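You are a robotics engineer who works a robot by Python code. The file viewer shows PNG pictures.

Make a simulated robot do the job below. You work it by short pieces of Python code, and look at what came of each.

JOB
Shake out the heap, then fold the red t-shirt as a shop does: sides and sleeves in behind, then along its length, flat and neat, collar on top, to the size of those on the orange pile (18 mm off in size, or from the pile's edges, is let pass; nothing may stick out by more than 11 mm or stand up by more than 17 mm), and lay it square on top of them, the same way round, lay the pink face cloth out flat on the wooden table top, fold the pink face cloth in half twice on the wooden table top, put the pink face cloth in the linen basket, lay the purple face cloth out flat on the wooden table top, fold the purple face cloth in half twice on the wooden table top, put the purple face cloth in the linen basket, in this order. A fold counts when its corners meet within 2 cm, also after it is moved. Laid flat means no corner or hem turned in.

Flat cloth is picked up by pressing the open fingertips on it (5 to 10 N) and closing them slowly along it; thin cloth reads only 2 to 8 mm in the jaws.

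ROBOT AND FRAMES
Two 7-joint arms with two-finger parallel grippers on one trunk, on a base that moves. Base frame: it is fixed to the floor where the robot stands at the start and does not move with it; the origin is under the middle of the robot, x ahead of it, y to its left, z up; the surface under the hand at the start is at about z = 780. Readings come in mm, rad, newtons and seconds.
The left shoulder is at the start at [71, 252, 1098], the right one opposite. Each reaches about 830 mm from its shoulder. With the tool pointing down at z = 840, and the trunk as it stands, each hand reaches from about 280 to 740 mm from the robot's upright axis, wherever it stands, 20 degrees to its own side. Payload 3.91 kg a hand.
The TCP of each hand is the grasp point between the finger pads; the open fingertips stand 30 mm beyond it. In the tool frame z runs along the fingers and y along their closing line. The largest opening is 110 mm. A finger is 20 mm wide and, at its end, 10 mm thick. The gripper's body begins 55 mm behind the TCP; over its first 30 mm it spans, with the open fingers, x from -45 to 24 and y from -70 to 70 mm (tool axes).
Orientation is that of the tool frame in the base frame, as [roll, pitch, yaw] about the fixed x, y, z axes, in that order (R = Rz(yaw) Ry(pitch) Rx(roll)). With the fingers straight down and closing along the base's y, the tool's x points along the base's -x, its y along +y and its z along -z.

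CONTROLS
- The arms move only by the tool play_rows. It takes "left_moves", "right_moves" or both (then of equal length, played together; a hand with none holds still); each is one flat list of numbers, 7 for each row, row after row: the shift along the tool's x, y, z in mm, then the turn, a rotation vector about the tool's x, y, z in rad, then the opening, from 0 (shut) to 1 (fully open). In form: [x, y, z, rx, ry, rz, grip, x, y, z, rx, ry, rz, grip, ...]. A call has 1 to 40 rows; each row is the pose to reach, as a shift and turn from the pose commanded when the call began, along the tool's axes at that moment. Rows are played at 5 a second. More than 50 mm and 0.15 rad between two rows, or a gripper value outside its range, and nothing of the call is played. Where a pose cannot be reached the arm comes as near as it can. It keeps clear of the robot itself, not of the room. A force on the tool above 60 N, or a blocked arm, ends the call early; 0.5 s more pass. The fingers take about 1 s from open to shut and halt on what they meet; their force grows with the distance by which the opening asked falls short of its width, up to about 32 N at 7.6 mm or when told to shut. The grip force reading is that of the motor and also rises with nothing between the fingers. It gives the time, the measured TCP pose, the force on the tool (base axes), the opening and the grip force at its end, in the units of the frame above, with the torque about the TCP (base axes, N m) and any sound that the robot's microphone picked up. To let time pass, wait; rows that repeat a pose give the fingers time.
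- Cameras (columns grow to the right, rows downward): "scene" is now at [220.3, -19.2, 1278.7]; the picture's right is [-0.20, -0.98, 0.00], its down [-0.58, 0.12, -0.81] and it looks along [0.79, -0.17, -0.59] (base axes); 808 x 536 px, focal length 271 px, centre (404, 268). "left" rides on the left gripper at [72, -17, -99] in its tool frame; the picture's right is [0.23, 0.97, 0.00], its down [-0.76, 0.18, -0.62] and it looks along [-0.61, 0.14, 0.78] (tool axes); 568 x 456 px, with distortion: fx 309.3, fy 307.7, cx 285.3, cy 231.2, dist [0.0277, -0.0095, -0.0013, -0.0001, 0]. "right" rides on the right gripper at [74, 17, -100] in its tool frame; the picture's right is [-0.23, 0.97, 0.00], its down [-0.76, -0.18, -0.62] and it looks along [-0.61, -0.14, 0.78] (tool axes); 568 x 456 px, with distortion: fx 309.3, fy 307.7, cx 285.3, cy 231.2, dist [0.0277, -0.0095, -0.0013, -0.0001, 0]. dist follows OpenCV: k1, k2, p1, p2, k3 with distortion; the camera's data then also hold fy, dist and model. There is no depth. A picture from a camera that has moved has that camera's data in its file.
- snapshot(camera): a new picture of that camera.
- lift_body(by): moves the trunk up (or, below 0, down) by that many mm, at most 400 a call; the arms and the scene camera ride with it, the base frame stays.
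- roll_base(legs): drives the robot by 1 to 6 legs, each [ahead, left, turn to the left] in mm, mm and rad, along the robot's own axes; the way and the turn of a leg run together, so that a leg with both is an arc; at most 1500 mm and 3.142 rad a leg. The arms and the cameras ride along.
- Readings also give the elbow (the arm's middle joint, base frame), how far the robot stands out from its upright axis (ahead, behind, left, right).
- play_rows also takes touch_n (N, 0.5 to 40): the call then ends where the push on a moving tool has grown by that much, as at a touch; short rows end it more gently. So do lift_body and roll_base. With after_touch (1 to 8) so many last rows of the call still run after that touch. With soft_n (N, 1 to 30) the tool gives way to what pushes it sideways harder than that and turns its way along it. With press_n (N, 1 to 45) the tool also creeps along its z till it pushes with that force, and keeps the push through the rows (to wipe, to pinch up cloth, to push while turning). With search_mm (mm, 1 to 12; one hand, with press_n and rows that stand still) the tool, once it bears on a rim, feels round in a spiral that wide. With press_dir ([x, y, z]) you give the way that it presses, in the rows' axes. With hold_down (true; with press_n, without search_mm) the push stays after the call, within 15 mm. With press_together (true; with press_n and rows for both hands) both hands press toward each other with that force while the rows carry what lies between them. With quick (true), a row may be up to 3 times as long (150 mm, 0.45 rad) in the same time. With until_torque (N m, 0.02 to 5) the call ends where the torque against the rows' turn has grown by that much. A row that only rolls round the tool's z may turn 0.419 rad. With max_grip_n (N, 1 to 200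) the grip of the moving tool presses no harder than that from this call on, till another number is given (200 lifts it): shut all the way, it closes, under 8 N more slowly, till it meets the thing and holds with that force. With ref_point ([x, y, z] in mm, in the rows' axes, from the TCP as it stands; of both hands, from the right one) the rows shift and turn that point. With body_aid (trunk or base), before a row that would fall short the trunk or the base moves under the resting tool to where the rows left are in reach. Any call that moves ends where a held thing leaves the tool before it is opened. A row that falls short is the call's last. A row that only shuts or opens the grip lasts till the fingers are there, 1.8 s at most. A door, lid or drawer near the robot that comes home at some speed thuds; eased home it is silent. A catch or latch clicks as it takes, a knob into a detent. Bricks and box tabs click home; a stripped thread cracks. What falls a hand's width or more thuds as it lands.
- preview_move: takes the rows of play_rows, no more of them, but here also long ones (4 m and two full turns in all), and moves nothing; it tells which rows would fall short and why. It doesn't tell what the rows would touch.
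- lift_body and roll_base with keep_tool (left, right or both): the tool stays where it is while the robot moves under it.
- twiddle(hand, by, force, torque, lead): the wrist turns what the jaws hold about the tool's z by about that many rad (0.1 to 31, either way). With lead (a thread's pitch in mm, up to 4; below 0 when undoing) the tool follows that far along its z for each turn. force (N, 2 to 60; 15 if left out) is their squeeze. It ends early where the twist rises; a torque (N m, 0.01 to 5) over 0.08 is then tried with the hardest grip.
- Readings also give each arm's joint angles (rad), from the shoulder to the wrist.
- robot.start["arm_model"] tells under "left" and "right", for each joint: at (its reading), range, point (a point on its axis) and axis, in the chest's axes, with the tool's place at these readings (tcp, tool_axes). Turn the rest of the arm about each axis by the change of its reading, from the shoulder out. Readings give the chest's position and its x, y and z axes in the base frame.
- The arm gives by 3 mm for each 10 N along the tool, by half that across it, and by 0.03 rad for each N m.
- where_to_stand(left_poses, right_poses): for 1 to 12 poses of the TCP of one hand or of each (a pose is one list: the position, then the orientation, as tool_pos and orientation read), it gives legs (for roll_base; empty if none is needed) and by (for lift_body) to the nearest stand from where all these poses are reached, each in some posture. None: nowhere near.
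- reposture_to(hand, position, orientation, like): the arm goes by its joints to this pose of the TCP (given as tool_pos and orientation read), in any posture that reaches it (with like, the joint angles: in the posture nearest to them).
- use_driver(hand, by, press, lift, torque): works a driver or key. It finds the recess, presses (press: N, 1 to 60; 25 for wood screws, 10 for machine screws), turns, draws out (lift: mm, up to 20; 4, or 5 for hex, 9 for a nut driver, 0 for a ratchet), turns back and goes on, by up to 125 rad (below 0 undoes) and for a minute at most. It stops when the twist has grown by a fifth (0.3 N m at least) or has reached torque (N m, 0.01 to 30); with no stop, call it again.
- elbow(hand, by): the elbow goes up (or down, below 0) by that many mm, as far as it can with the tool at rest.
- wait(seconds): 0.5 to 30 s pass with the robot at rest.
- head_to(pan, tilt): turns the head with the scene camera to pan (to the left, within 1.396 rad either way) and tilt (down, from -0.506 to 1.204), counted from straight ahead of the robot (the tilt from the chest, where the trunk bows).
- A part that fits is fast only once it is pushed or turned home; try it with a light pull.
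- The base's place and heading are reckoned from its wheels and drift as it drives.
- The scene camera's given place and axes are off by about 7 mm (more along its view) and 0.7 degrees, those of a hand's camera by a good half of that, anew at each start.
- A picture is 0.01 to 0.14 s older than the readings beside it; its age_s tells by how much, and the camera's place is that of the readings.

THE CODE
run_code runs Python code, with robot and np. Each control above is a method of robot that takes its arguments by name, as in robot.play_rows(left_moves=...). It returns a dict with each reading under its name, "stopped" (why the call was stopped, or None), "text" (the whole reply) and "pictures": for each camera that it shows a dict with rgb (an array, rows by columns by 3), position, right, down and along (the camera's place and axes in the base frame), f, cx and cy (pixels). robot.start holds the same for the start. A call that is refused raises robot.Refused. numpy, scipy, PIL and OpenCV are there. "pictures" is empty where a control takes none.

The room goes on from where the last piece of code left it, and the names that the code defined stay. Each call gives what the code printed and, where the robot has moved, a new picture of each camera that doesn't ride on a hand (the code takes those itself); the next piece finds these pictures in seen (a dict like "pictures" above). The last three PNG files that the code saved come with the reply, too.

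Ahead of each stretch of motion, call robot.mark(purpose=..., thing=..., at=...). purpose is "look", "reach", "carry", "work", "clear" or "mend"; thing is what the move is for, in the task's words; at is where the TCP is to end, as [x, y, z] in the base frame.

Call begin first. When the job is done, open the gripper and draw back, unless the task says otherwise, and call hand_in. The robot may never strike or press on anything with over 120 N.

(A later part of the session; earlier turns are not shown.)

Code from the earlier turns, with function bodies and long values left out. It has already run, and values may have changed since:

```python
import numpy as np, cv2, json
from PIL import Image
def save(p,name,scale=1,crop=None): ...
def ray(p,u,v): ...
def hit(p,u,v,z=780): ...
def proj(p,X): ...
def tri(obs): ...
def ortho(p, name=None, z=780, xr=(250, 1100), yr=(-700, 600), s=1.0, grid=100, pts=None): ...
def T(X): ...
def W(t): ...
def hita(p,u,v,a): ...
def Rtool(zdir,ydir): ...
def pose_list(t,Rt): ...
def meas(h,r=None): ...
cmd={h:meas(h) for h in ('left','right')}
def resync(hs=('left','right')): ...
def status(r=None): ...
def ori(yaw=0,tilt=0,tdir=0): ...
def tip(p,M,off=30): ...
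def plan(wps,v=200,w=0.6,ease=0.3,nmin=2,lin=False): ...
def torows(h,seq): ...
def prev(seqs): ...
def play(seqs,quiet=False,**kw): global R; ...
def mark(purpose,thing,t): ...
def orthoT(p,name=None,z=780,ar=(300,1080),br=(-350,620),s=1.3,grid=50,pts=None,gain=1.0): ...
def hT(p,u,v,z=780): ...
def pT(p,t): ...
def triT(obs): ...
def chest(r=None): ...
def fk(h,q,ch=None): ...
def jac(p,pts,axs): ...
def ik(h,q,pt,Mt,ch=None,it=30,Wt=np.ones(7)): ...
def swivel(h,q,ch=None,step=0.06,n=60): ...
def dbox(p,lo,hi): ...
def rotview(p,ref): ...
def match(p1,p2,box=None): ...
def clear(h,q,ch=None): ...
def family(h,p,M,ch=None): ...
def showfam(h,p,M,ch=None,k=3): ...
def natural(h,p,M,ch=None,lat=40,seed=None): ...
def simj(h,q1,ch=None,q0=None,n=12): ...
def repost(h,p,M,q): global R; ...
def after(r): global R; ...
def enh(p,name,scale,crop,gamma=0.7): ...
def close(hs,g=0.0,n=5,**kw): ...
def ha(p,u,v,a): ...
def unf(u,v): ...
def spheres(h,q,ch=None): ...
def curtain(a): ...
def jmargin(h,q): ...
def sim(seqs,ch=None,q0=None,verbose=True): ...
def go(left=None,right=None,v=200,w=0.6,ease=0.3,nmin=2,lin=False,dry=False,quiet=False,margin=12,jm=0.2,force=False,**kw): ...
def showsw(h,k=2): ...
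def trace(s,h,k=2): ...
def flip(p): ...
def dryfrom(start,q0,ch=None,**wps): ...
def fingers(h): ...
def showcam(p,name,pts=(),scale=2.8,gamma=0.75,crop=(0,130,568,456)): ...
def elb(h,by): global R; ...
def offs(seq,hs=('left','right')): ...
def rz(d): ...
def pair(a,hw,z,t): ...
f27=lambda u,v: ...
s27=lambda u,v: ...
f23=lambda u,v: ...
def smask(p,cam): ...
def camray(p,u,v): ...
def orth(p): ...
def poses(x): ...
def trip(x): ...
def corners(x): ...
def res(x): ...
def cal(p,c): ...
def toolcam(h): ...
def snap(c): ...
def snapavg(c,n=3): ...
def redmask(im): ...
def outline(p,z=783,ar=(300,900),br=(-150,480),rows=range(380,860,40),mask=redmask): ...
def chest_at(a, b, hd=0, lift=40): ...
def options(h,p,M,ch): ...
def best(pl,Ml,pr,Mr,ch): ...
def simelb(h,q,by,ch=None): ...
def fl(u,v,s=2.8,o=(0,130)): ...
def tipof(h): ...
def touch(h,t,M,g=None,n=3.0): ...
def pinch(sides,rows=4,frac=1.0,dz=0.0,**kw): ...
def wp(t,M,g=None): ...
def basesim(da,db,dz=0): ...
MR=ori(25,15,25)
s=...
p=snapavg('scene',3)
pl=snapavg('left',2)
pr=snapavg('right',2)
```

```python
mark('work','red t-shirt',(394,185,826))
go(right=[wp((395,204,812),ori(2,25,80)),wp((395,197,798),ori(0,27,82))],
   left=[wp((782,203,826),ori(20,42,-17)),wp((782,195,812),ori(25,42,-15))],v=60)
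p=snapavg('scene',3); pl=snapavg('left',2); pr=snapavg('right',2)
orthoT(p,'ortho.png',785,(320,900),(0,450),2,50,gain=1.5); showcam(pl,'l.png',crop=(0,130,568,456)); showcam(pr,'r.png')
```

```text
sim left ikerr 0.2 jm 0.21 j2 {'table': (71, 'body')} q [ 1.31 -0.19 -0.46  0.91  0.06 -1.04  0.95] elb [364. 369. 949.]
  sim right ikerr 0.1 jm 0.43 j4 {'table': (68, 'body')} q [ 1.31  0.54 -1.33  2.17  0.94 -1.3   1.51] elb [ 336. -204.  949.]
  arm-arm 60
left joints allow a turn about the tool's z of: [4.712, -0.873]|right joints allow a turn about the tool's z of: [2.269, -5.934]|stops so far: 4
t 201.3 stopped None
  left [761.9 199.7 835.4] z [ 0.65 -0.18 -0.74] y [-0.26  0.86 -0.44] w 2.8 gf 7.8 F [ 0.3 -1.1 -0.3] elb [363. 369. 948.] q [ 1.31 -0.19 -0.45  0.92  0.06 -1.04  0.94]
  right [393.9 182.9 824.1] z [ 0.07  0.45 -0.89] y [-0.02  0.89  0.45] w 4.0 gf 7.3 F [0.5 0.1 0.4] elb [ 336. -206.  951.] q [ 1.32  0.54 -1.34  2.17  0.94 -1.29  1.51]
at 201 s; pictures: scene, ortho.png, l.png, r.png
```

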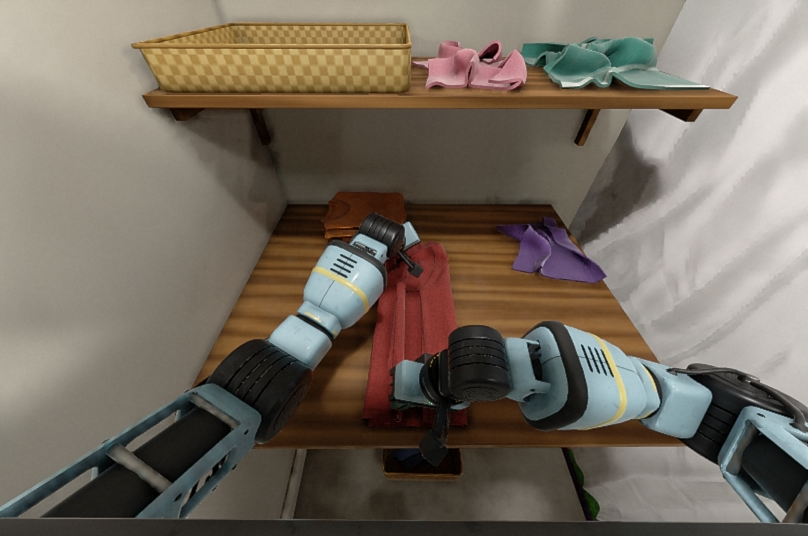

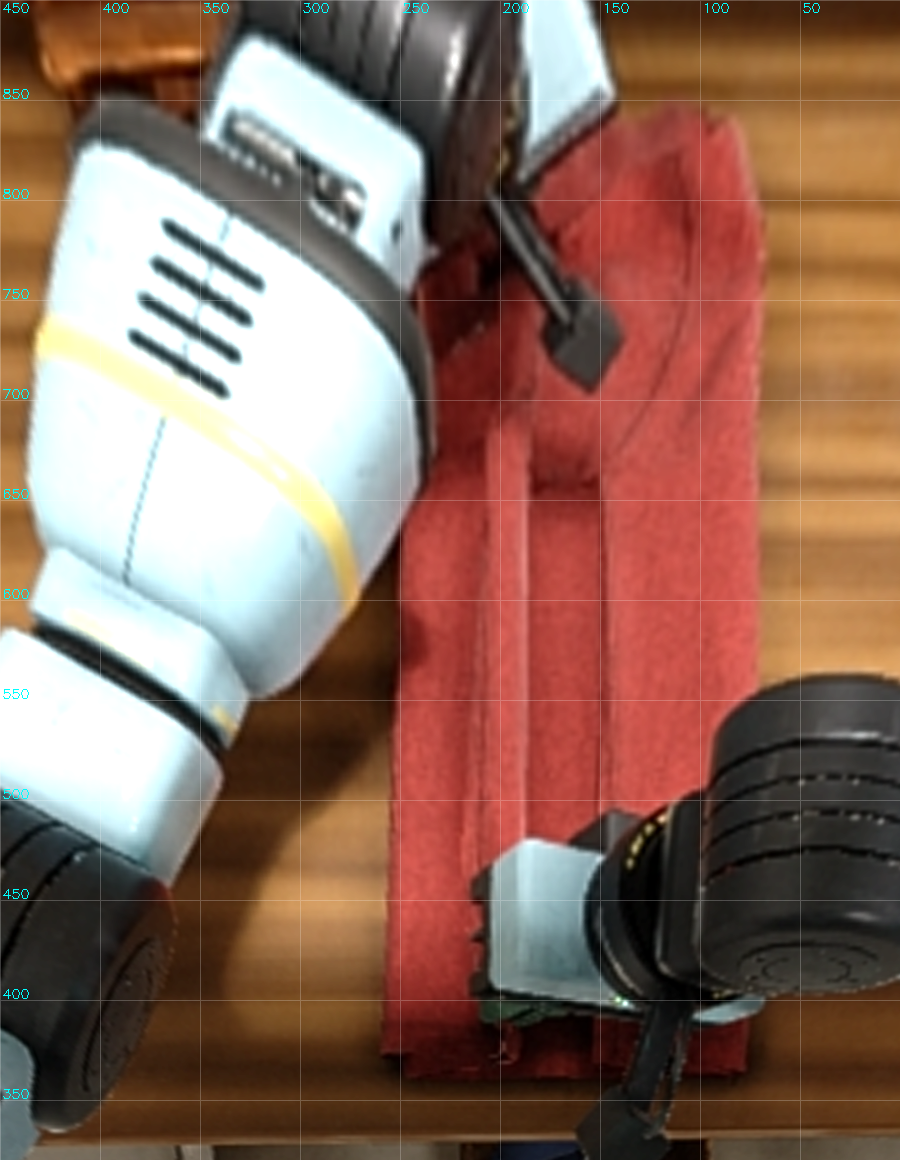

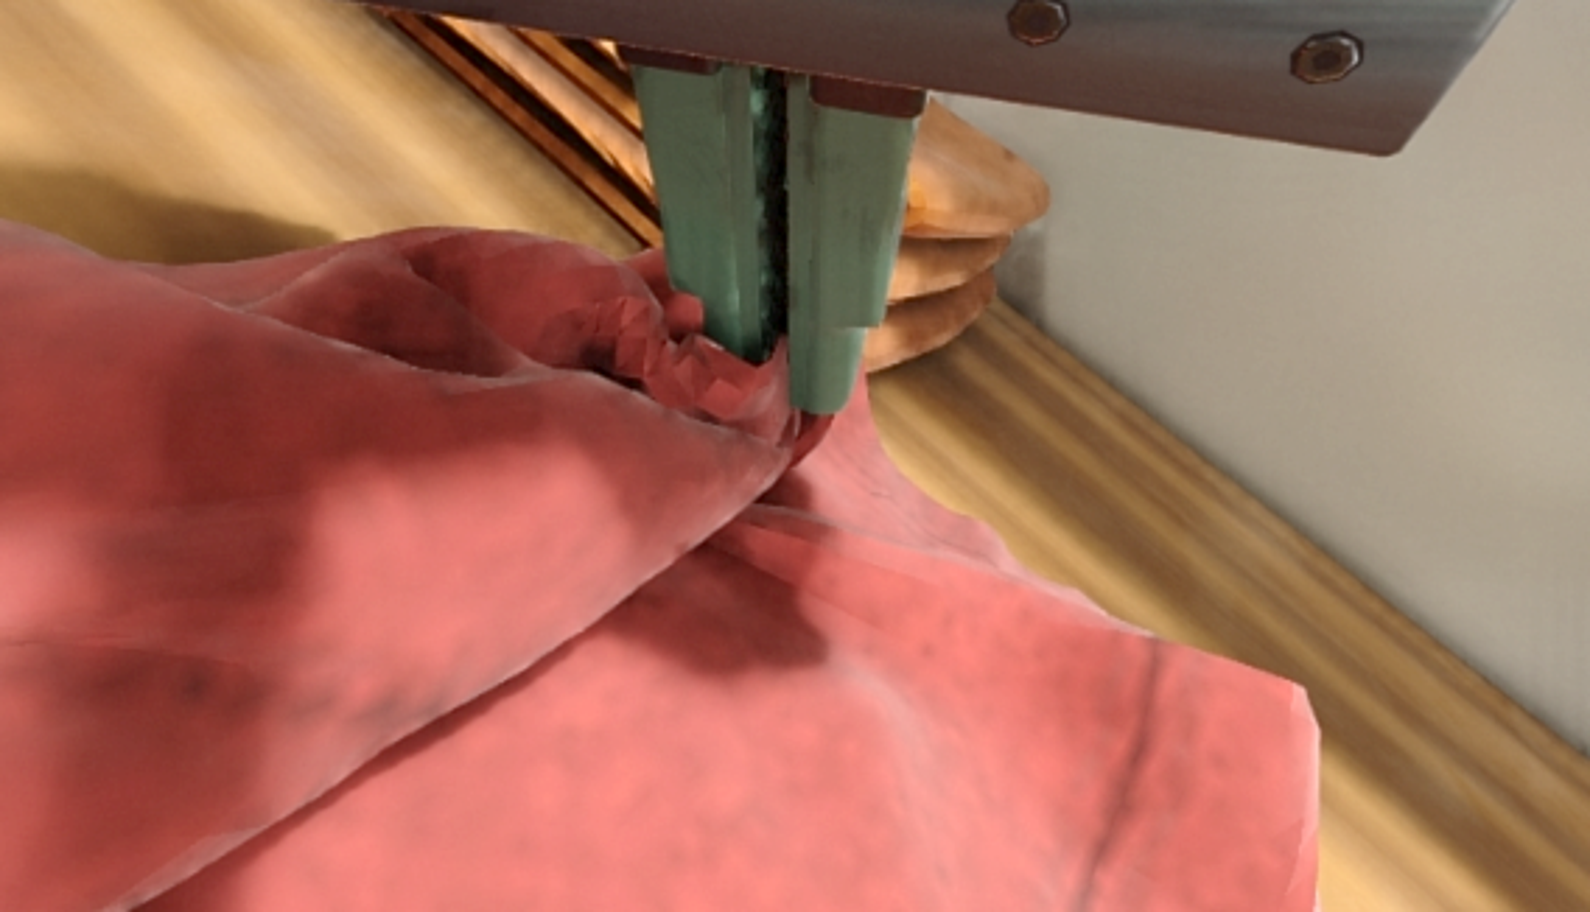

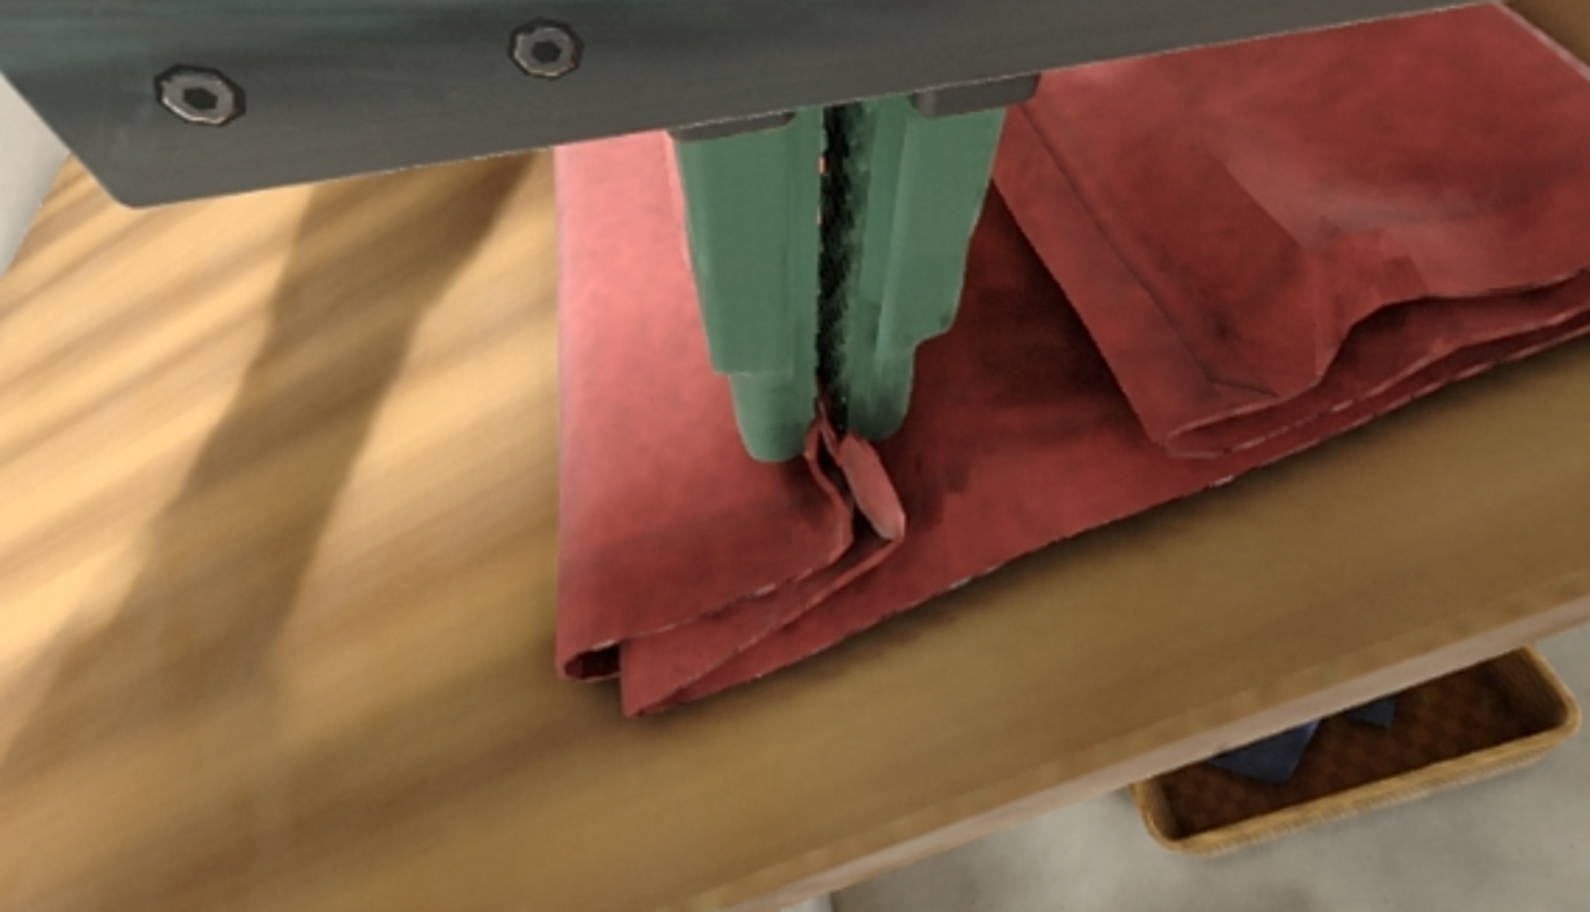

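```python
mark('clear','red t-shirt',(400,120,880))
Mr=cmd['right'][1]; Ml=cmd['left'][1]
go(right=[wp((395,193,798),Mr,0.14),wp((395,180,797),Mr,0.2),wp((397,162,803),Mr,0.2)],
   left=[wp((782,193,812),Ml,0.14),wp((782,190,816),Ml,0.2),wp((776,192,835),Ml,0.22)],v=40,quiet=True,jm=0.15)
go(right=[wp((420,140,850),ori(10,25,50),0.25),wp((540,110,880),ori(30,33,35),0.3)],
   left=[wp((750,225,880),ori(0,38,-15),0.25),wp((690,290,905),ori(-25,30,-25),0.3)],v=160)
p=snapavg('scene',3); pl=snapavg('left',2); pr=snapavg('right',2)
orthoT(p,'ortho.png',785,(320,900),(0,450),2,50,gain=1.5); showcam(pl,'l.png',crop=(0,130,568,456)); showcam(pr,'r.png')
```

```text
left joints allow a turn about the tool's z of: [4.712, -0.873]|right joints allow a turn about the tool's z of: [2.269, -5.585]|stops so far: 4
  sim left ikerr 0.2 jm 0.22 j2 {'wall': (39, 'elbow')} q [ 1.3   0.15 -0.53  1.54  0.5  -1.66  0.16] elb [366. 481. 941.]
  sim right ikerr 0.1 jm 0.25 j4 {} q [ 1.61  0.71 -1.36  2.14  0.87 -1.27  0.9 ] elb [ 356. -254. 1039.]
  arm-arm 92
left joints allow a turn about the tool's z of: [3.665, -2.269]|right joints allow a turn about the tool's z of: [3.142, -4.712]|stops so far: 4
t 206.2 stopped None
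  left [676.  296.5 931. ] z [ 0.45 -0.21 -0.87] y [ 0.42  0.91 -0.  ] w 32.8 gf 0.1 F [ 0.7 -0.9 -0.4] elb [367. 483. 941.] q [ 1.31  0.16 -0.53  1.54  0.51 -1.66  0.17]
  right [525.9 100.9 904.7] z [ 0.45  0.32 -0.84] y [-0.51  0.86  0.05] w 32.8 gf 0.1 F [ 0.2 -0.3 -0.1] elb [ 356. -255. 1039.] q [ 1.62  0.72 -1.36  2.14  0.86 -1.26  0.9 ]
at 206 s; pictures: scene, ortho.png, l.png, r.png
```

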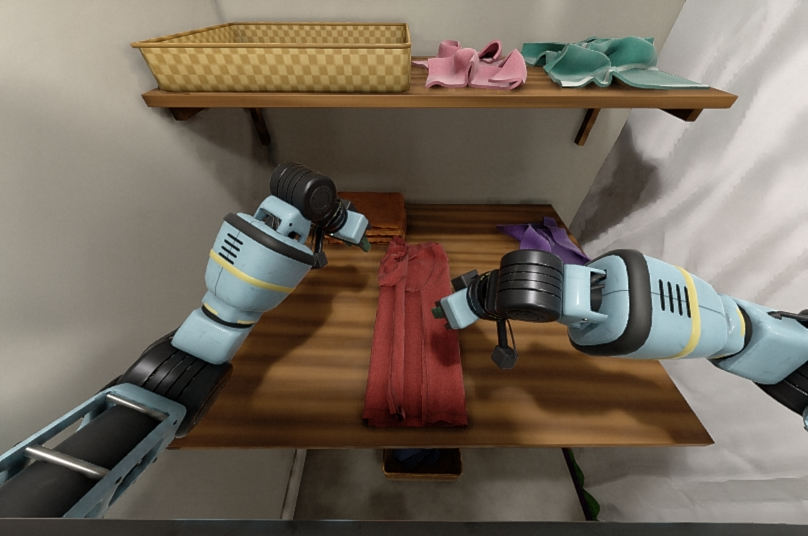

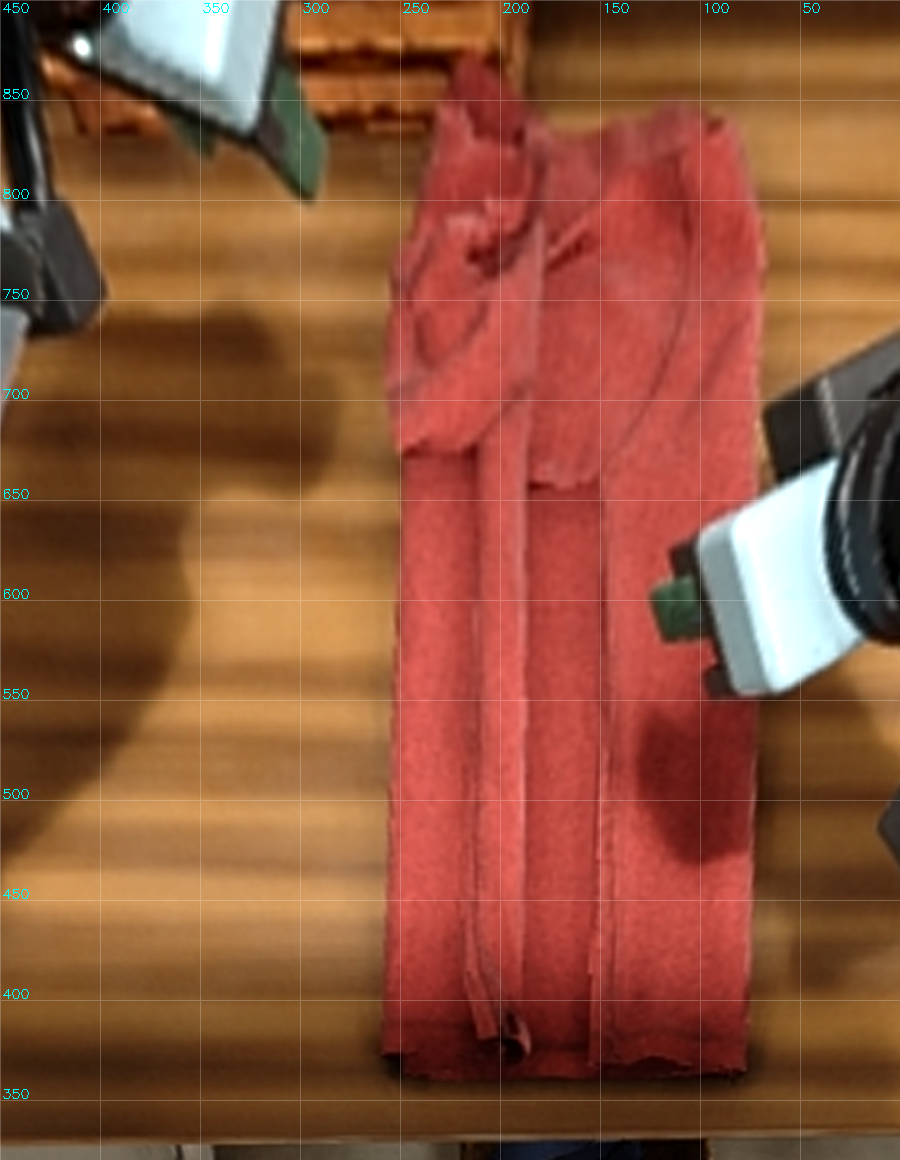

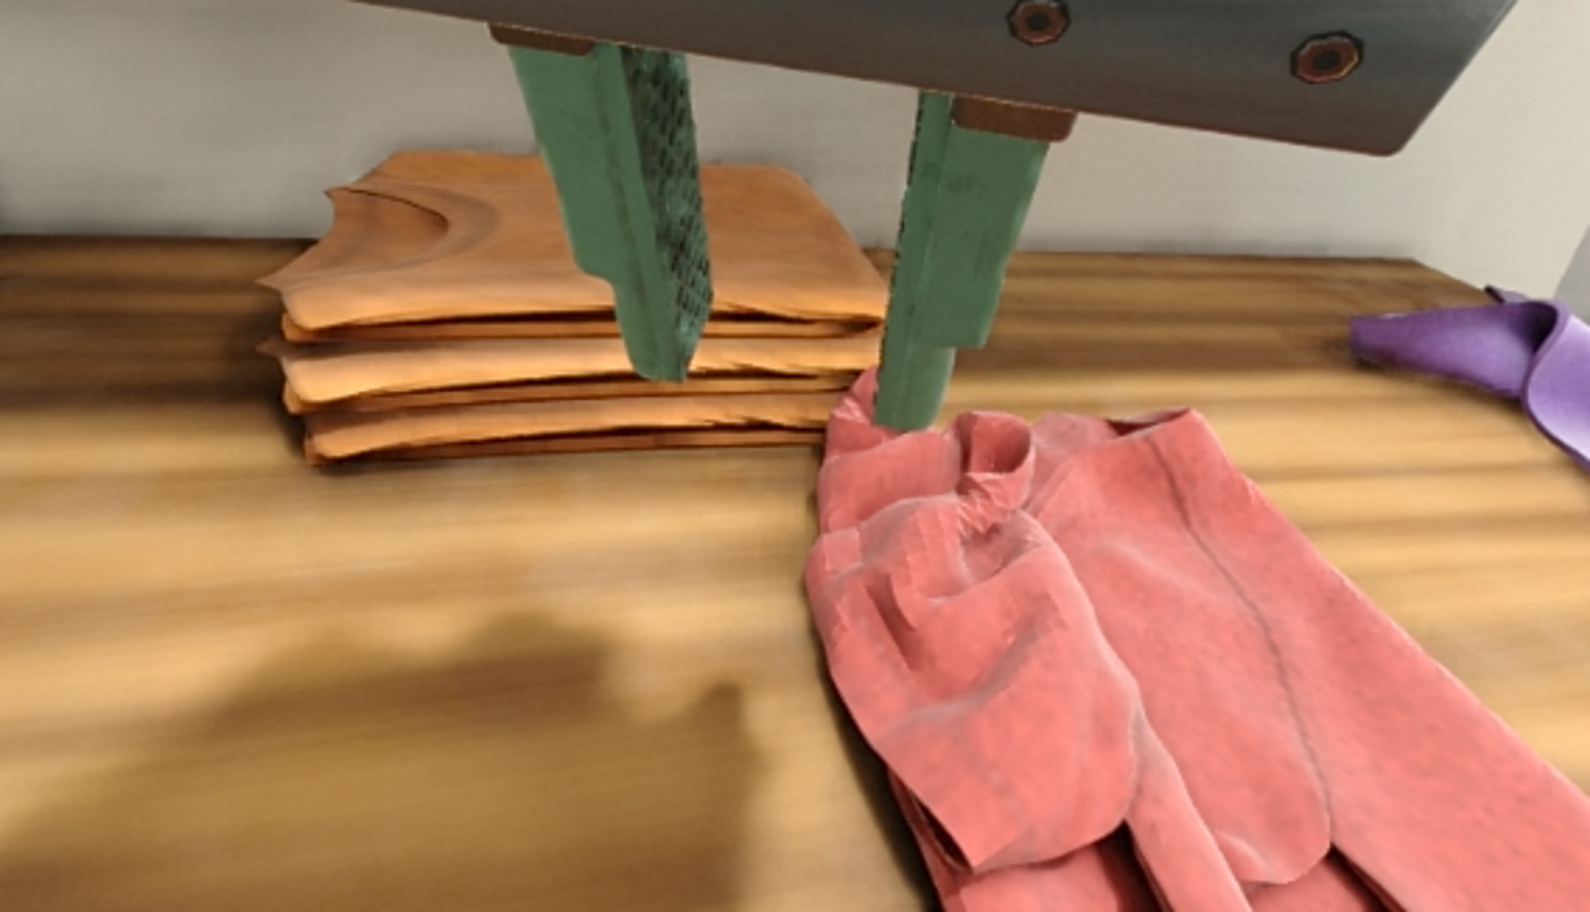

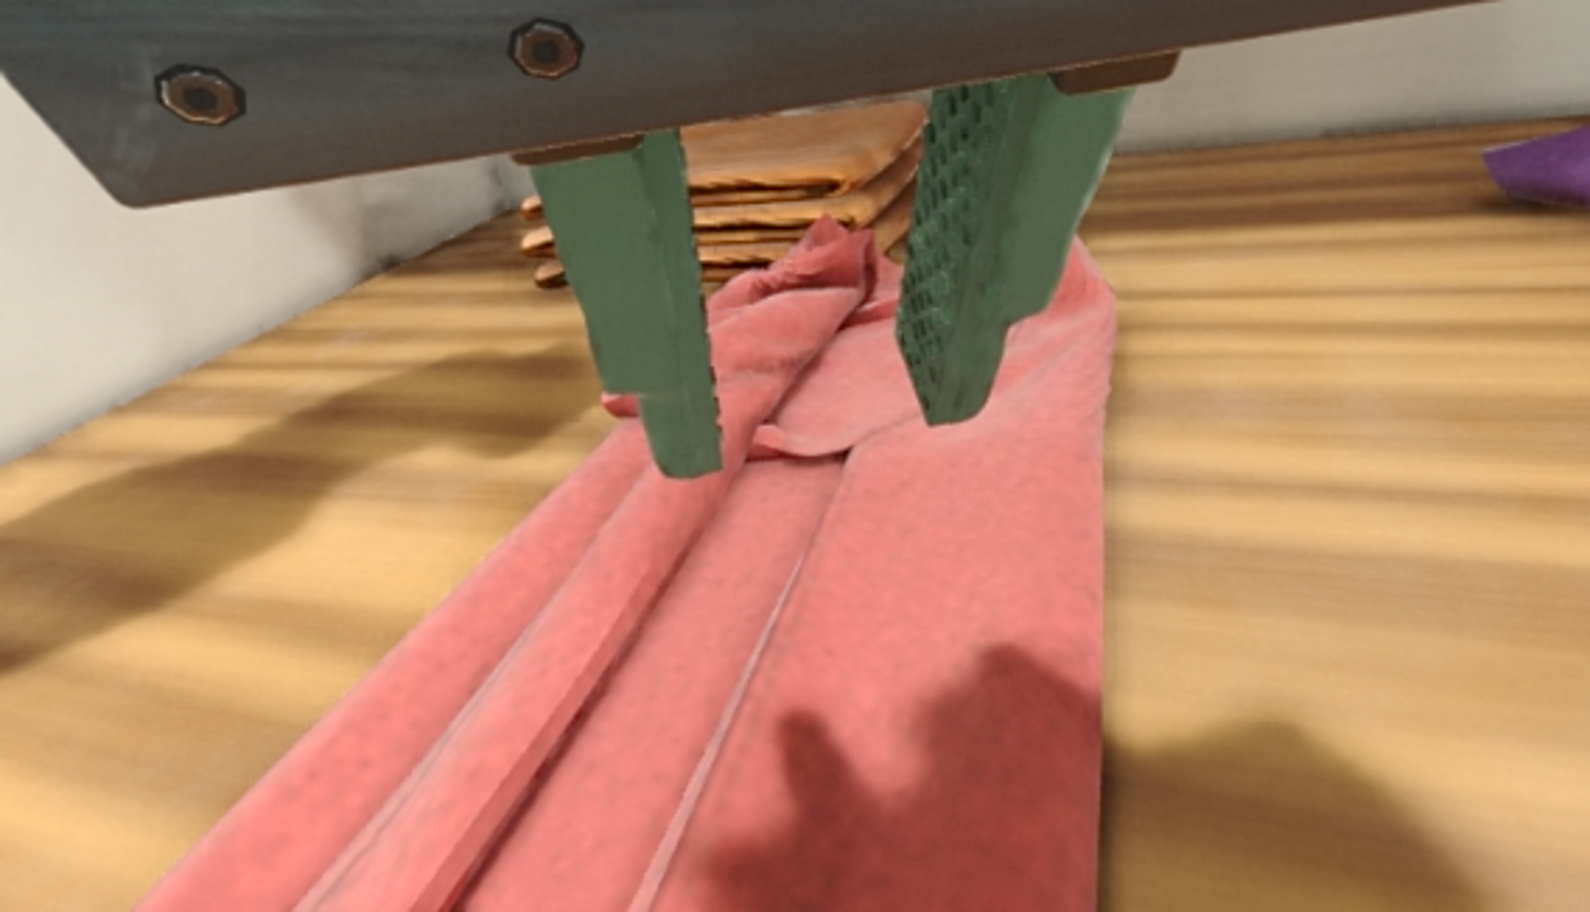

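```python
ML=ori(0,22,0)
mark('reach','red t-shirt',tip((715,250,850),ML))
go(left=[wp((712,252,852),ML,0.3)],v=130)
pl=snapavg('left',3); showcam(pl,'l.png')
ims=[]
for z in (795,810):
    ims.append(np.hstack([orthoT(q_,None,z,(640,880),(120,300),3,20,gain=g_) for q_,g_ in ((p,1.6),(pl,1.2))]))
Image.fromarray(np.vstack(ims)).save('o.png')
```

```text
sim left ikerr 0.2 jm 0.34 j6 {'wall': (42, 'elbow')} q [ 1.38 -0.05 -0.59  1.16  0.25 -1.65  0.56] elb [382. 410. 962.]
left joints allow a turn about the tool's z of: [4.014, -1.92]|stops so far: 4
t 207.9 stopped None
  left [700.3 252.3 880.8] z [ 0.37 -0.   -0.93] y [-0.  1. -0.] w 32.8 gf 0.0 F [ 0.7 -0.7  0. ] elb [382. 410. 961.] q [ 1.38 -0.06 -0.59  1.17  0.25 -1.65  0.56]
  right [526.  100.9 904.7] z [ 0.45  0.32 -0.84] y [-0.51  0.86  0.05] w 32.8 gf 0.0 F [ 0.1 -0.3 -0.2] elb [ 356. -255. 1039.] q [ 1.62  0.71 -1.36  2.14  0.86 -1.26  0.9 ]
at 208 s; pictures: scene, l.png, o.png
```

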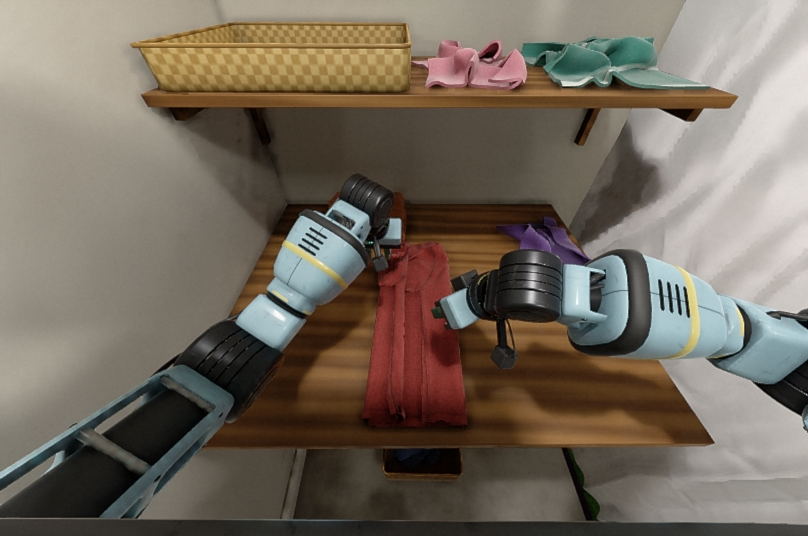

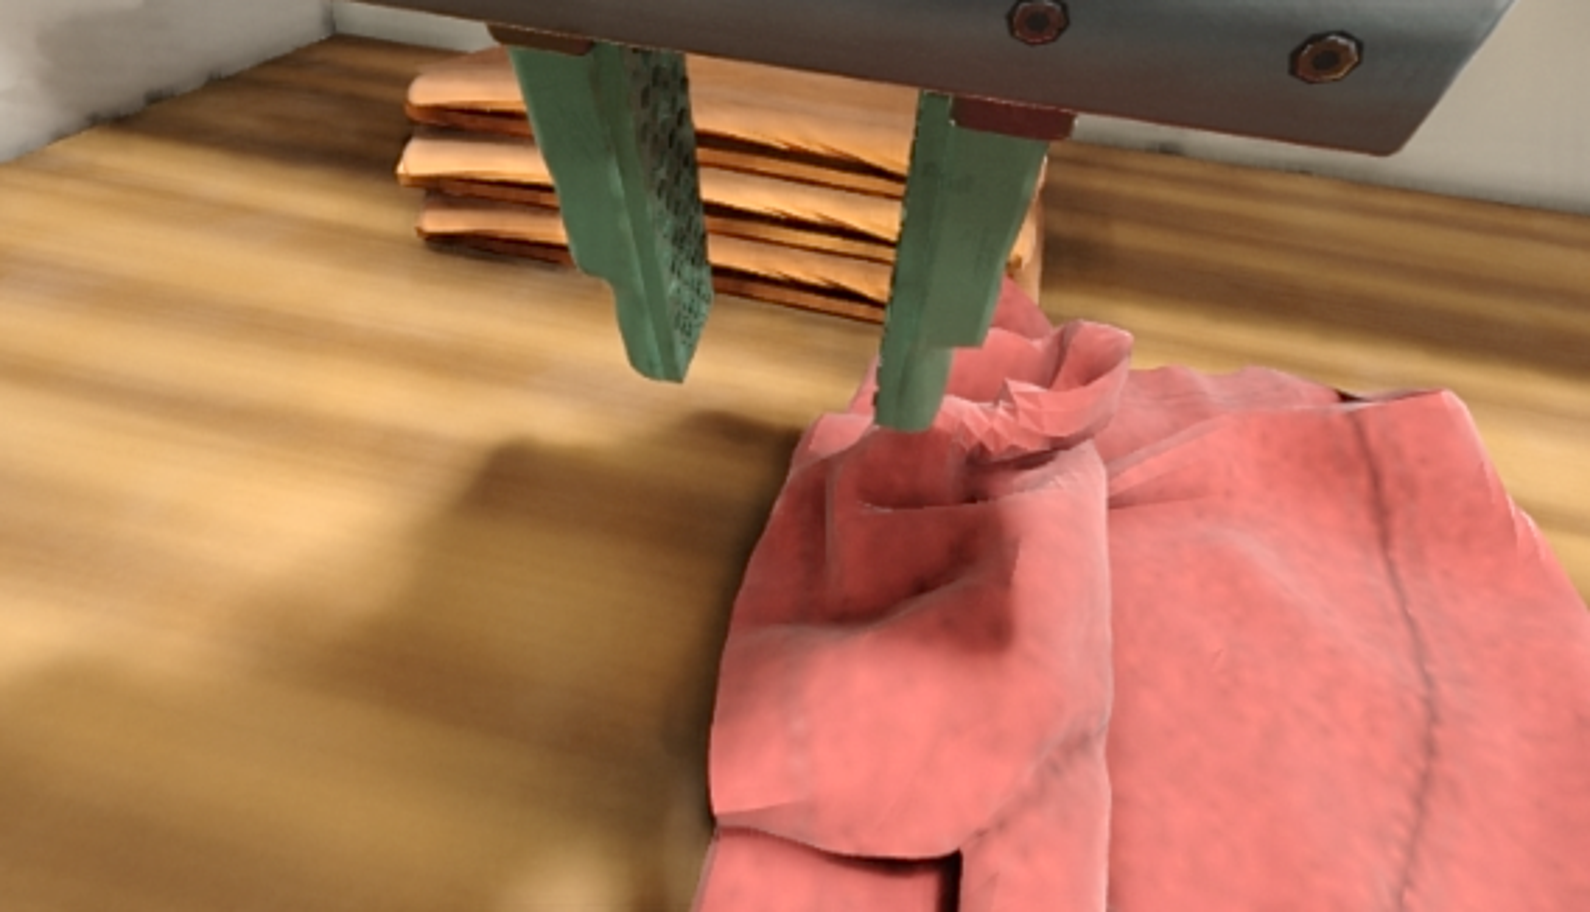

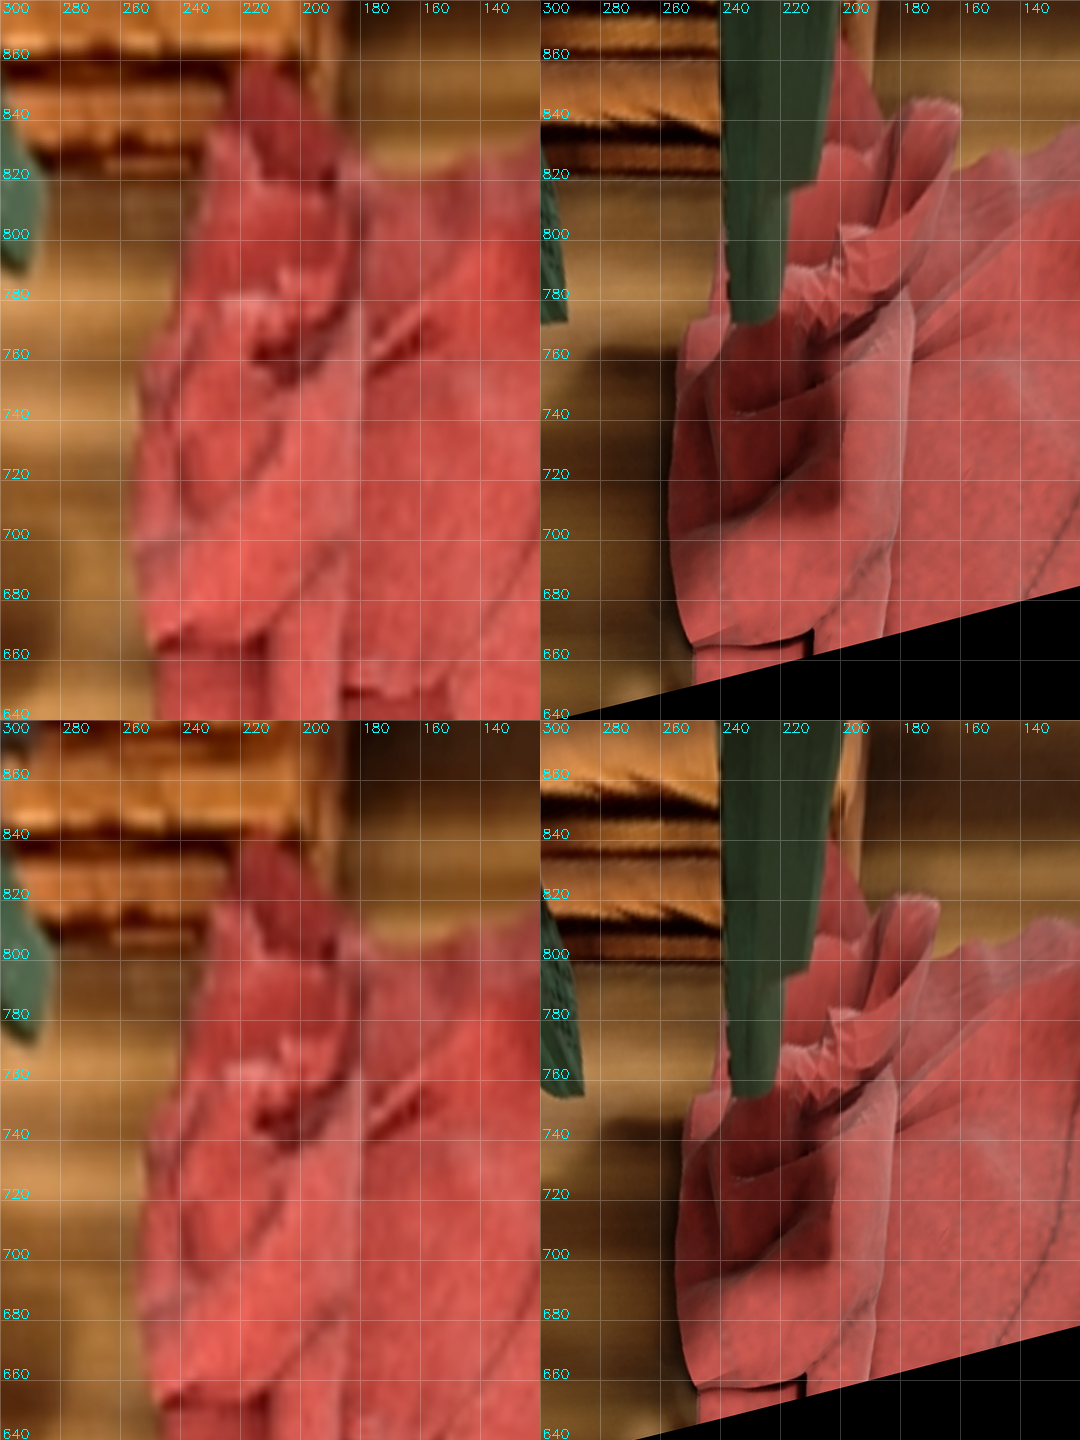

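```python
ML=ori(-8,24,-8)
mark('reach','red t-shirt',tip((744,250,796),ML))
go(left=[wp((740,251,822),ML,0.33),wp((744,250,796),ML,0.33)],v=70,quiet=True)
pl=snapavg('left',2); showcam(pl,'l0.png')
pinch({'left':-1},rows=4,frac=0.8)
pl=snapavg('left',2); showcam(pl,'l.png')
```

```text
left joints allow a turn about the tool's z of: [3.665, -2.443]|stops so far: 4
left joints allow a turn about the tool's z of: [3.665, -2.269]|stops so far: 4
t 210.9 stopped None
  left [729.8 238.  824. ] z [ 0.4  -0.06 -0.91] y [ 0.14  0.99 -0.01] w 2.8 gf 3.6 F [ 0.7 -0.1  0.2] elb [383. 395. 968.] q [ 1.4  -0.1  -0.61  0.9   0.28 -1.37  0.4 ]
  right [526.  100.7 904.6] z [ 0.45  0.32 -0.84] y [-0.51  0.86  0.05] w 32.8 gf 0.0 F [ 0.2 -0.3 -0.2] elb [ 356. -255. 1039.] q [ 1.62  0.72 -1.36  2.14  0.86 -1.26  0.9 ]
at 211 s; pictures: scene, l0.png, l.png
```

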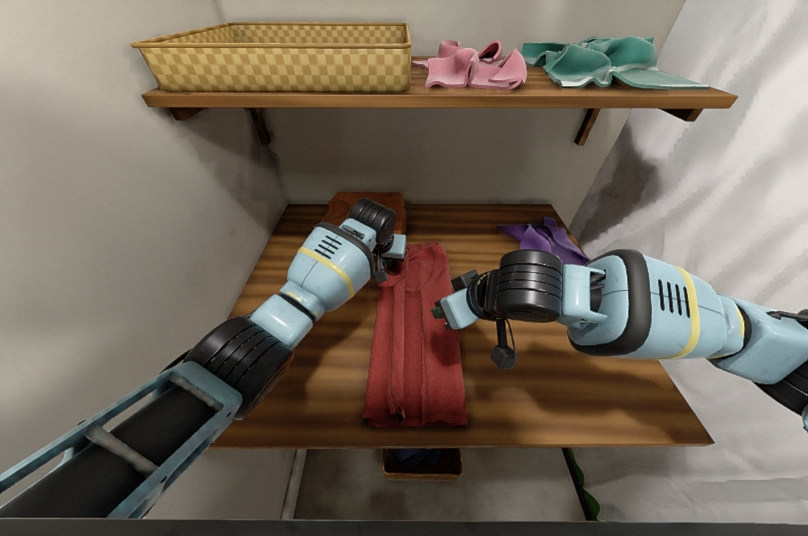

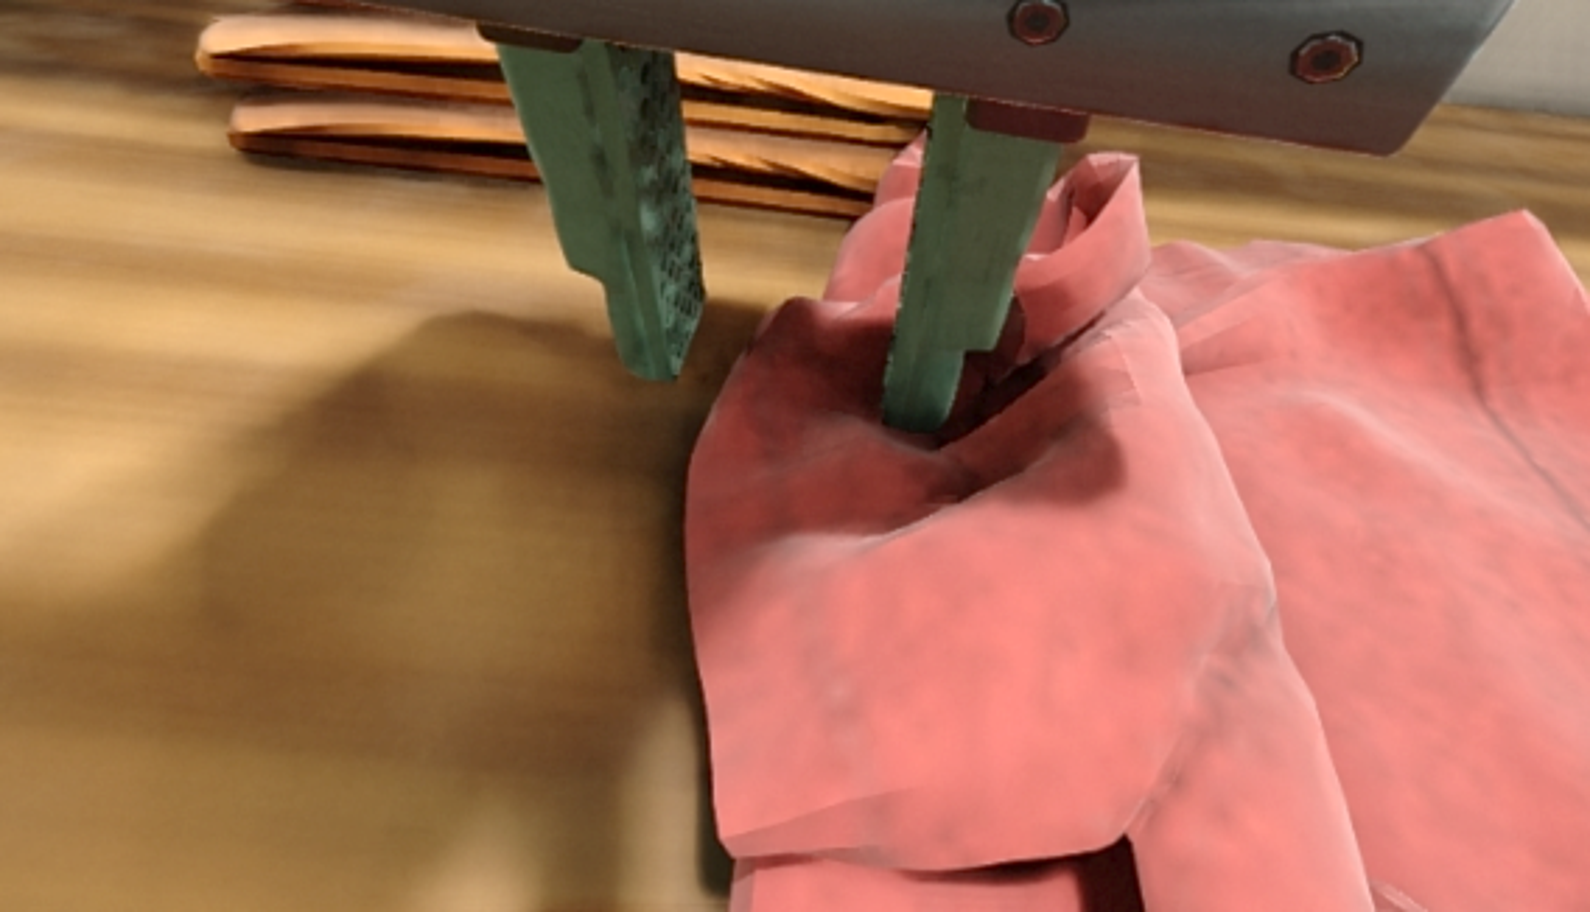

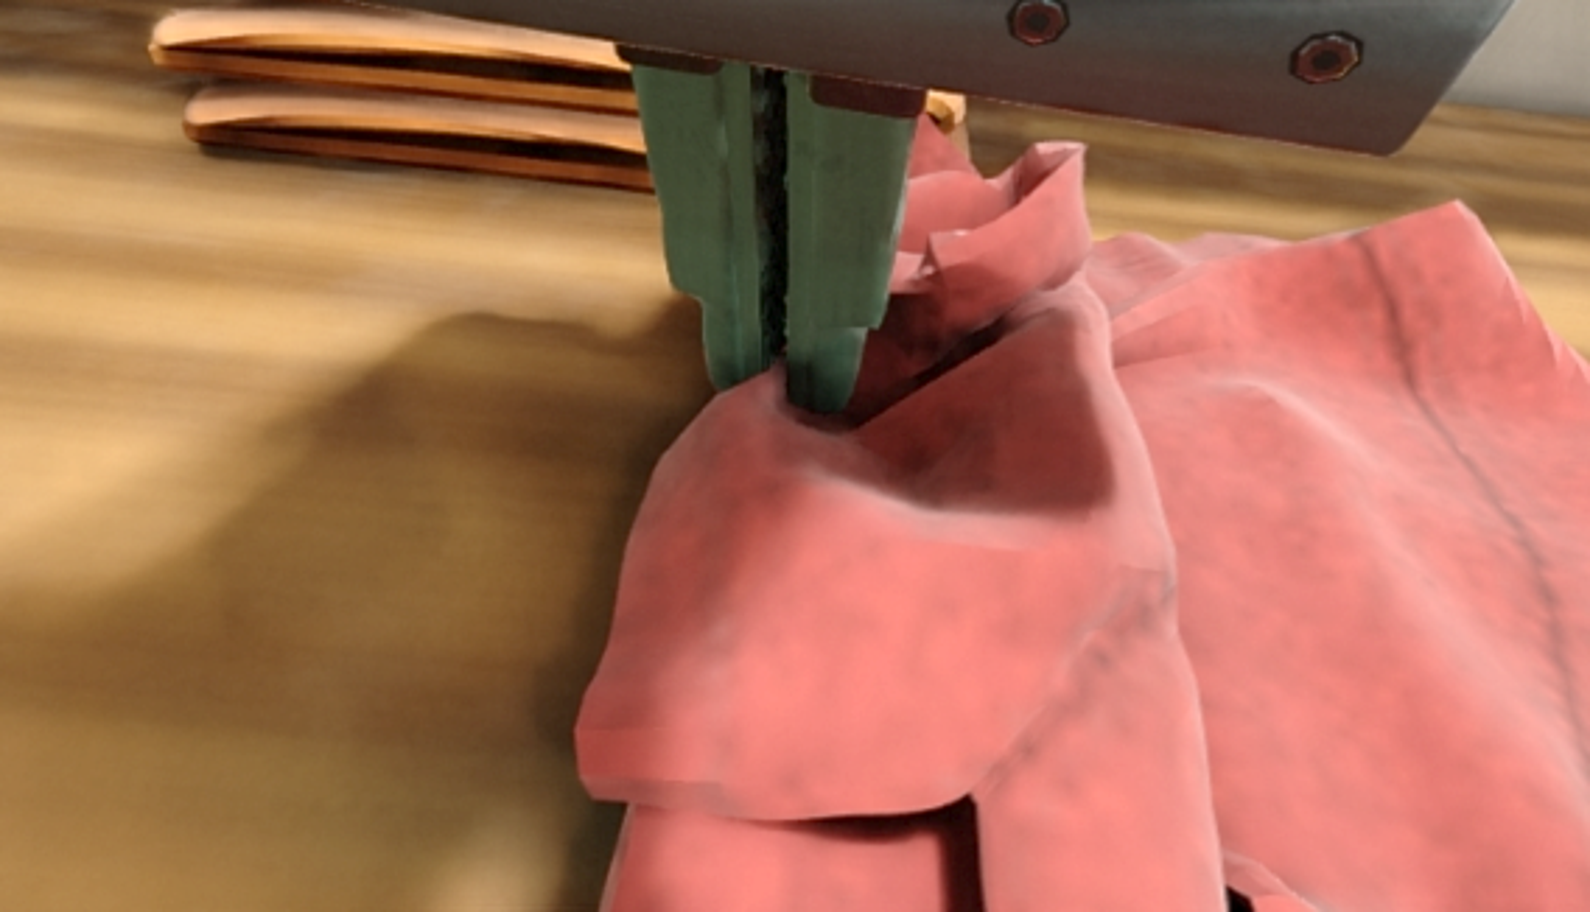

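```python
mark('work','red t-shirt',tip((745,250,885),ML))
go(left=[wp((742,238,830),ML),wp((745,250,885),ori(-8,30,-8))],v=70)
p=snapavg('scene',3); pl=snapavg('left',2); pr=snapavg('right',2)
orthoT(p,'ortho.png',785,(320,900),(0,450),2,50,gain=1.5); showcam(pl,'l.png',crop=(0,130,568,456)); showcam(pr,'r.png')
```

```text
sim left ikerr 0.2 jm 0.31 j2 {'shelf': (63, 'wrist')} q [ 1.42 -0.03 -0.59  1.17  0.28 -1.52  0.42] elb [389. 418. 972.]
left joints allow a turn about the tool's z of: [3.84, -1.92]|stops so far: 4
t 213.3 stopped None
  left [729.8 252.6 911.6] z [ 0.49 -0.08 -0.87] y [ 0.14  0.99 -0.01] w 2.5 gf 2.9 F [ 0.7 -0.9 -0.4] elb [388. 418. 971.] q [ 1.42 -0.03 -0.57  1.18  0.28 -1.52  0.41]
  right [526.  100.7 904.5] z [ 0.45  0.32 -0.84] y [-0.51  0.86  0.05] w 32.8 gf 0.1 F [ 0.2 -0.3 -0.1] elb [ 356. -255. 1039.] q [ 1.62  0.72 -1.36  2.14  0.86 -1.26  0.9 ]
at 214 s; pictures: scene, ortho.png, l.png, r.png
```

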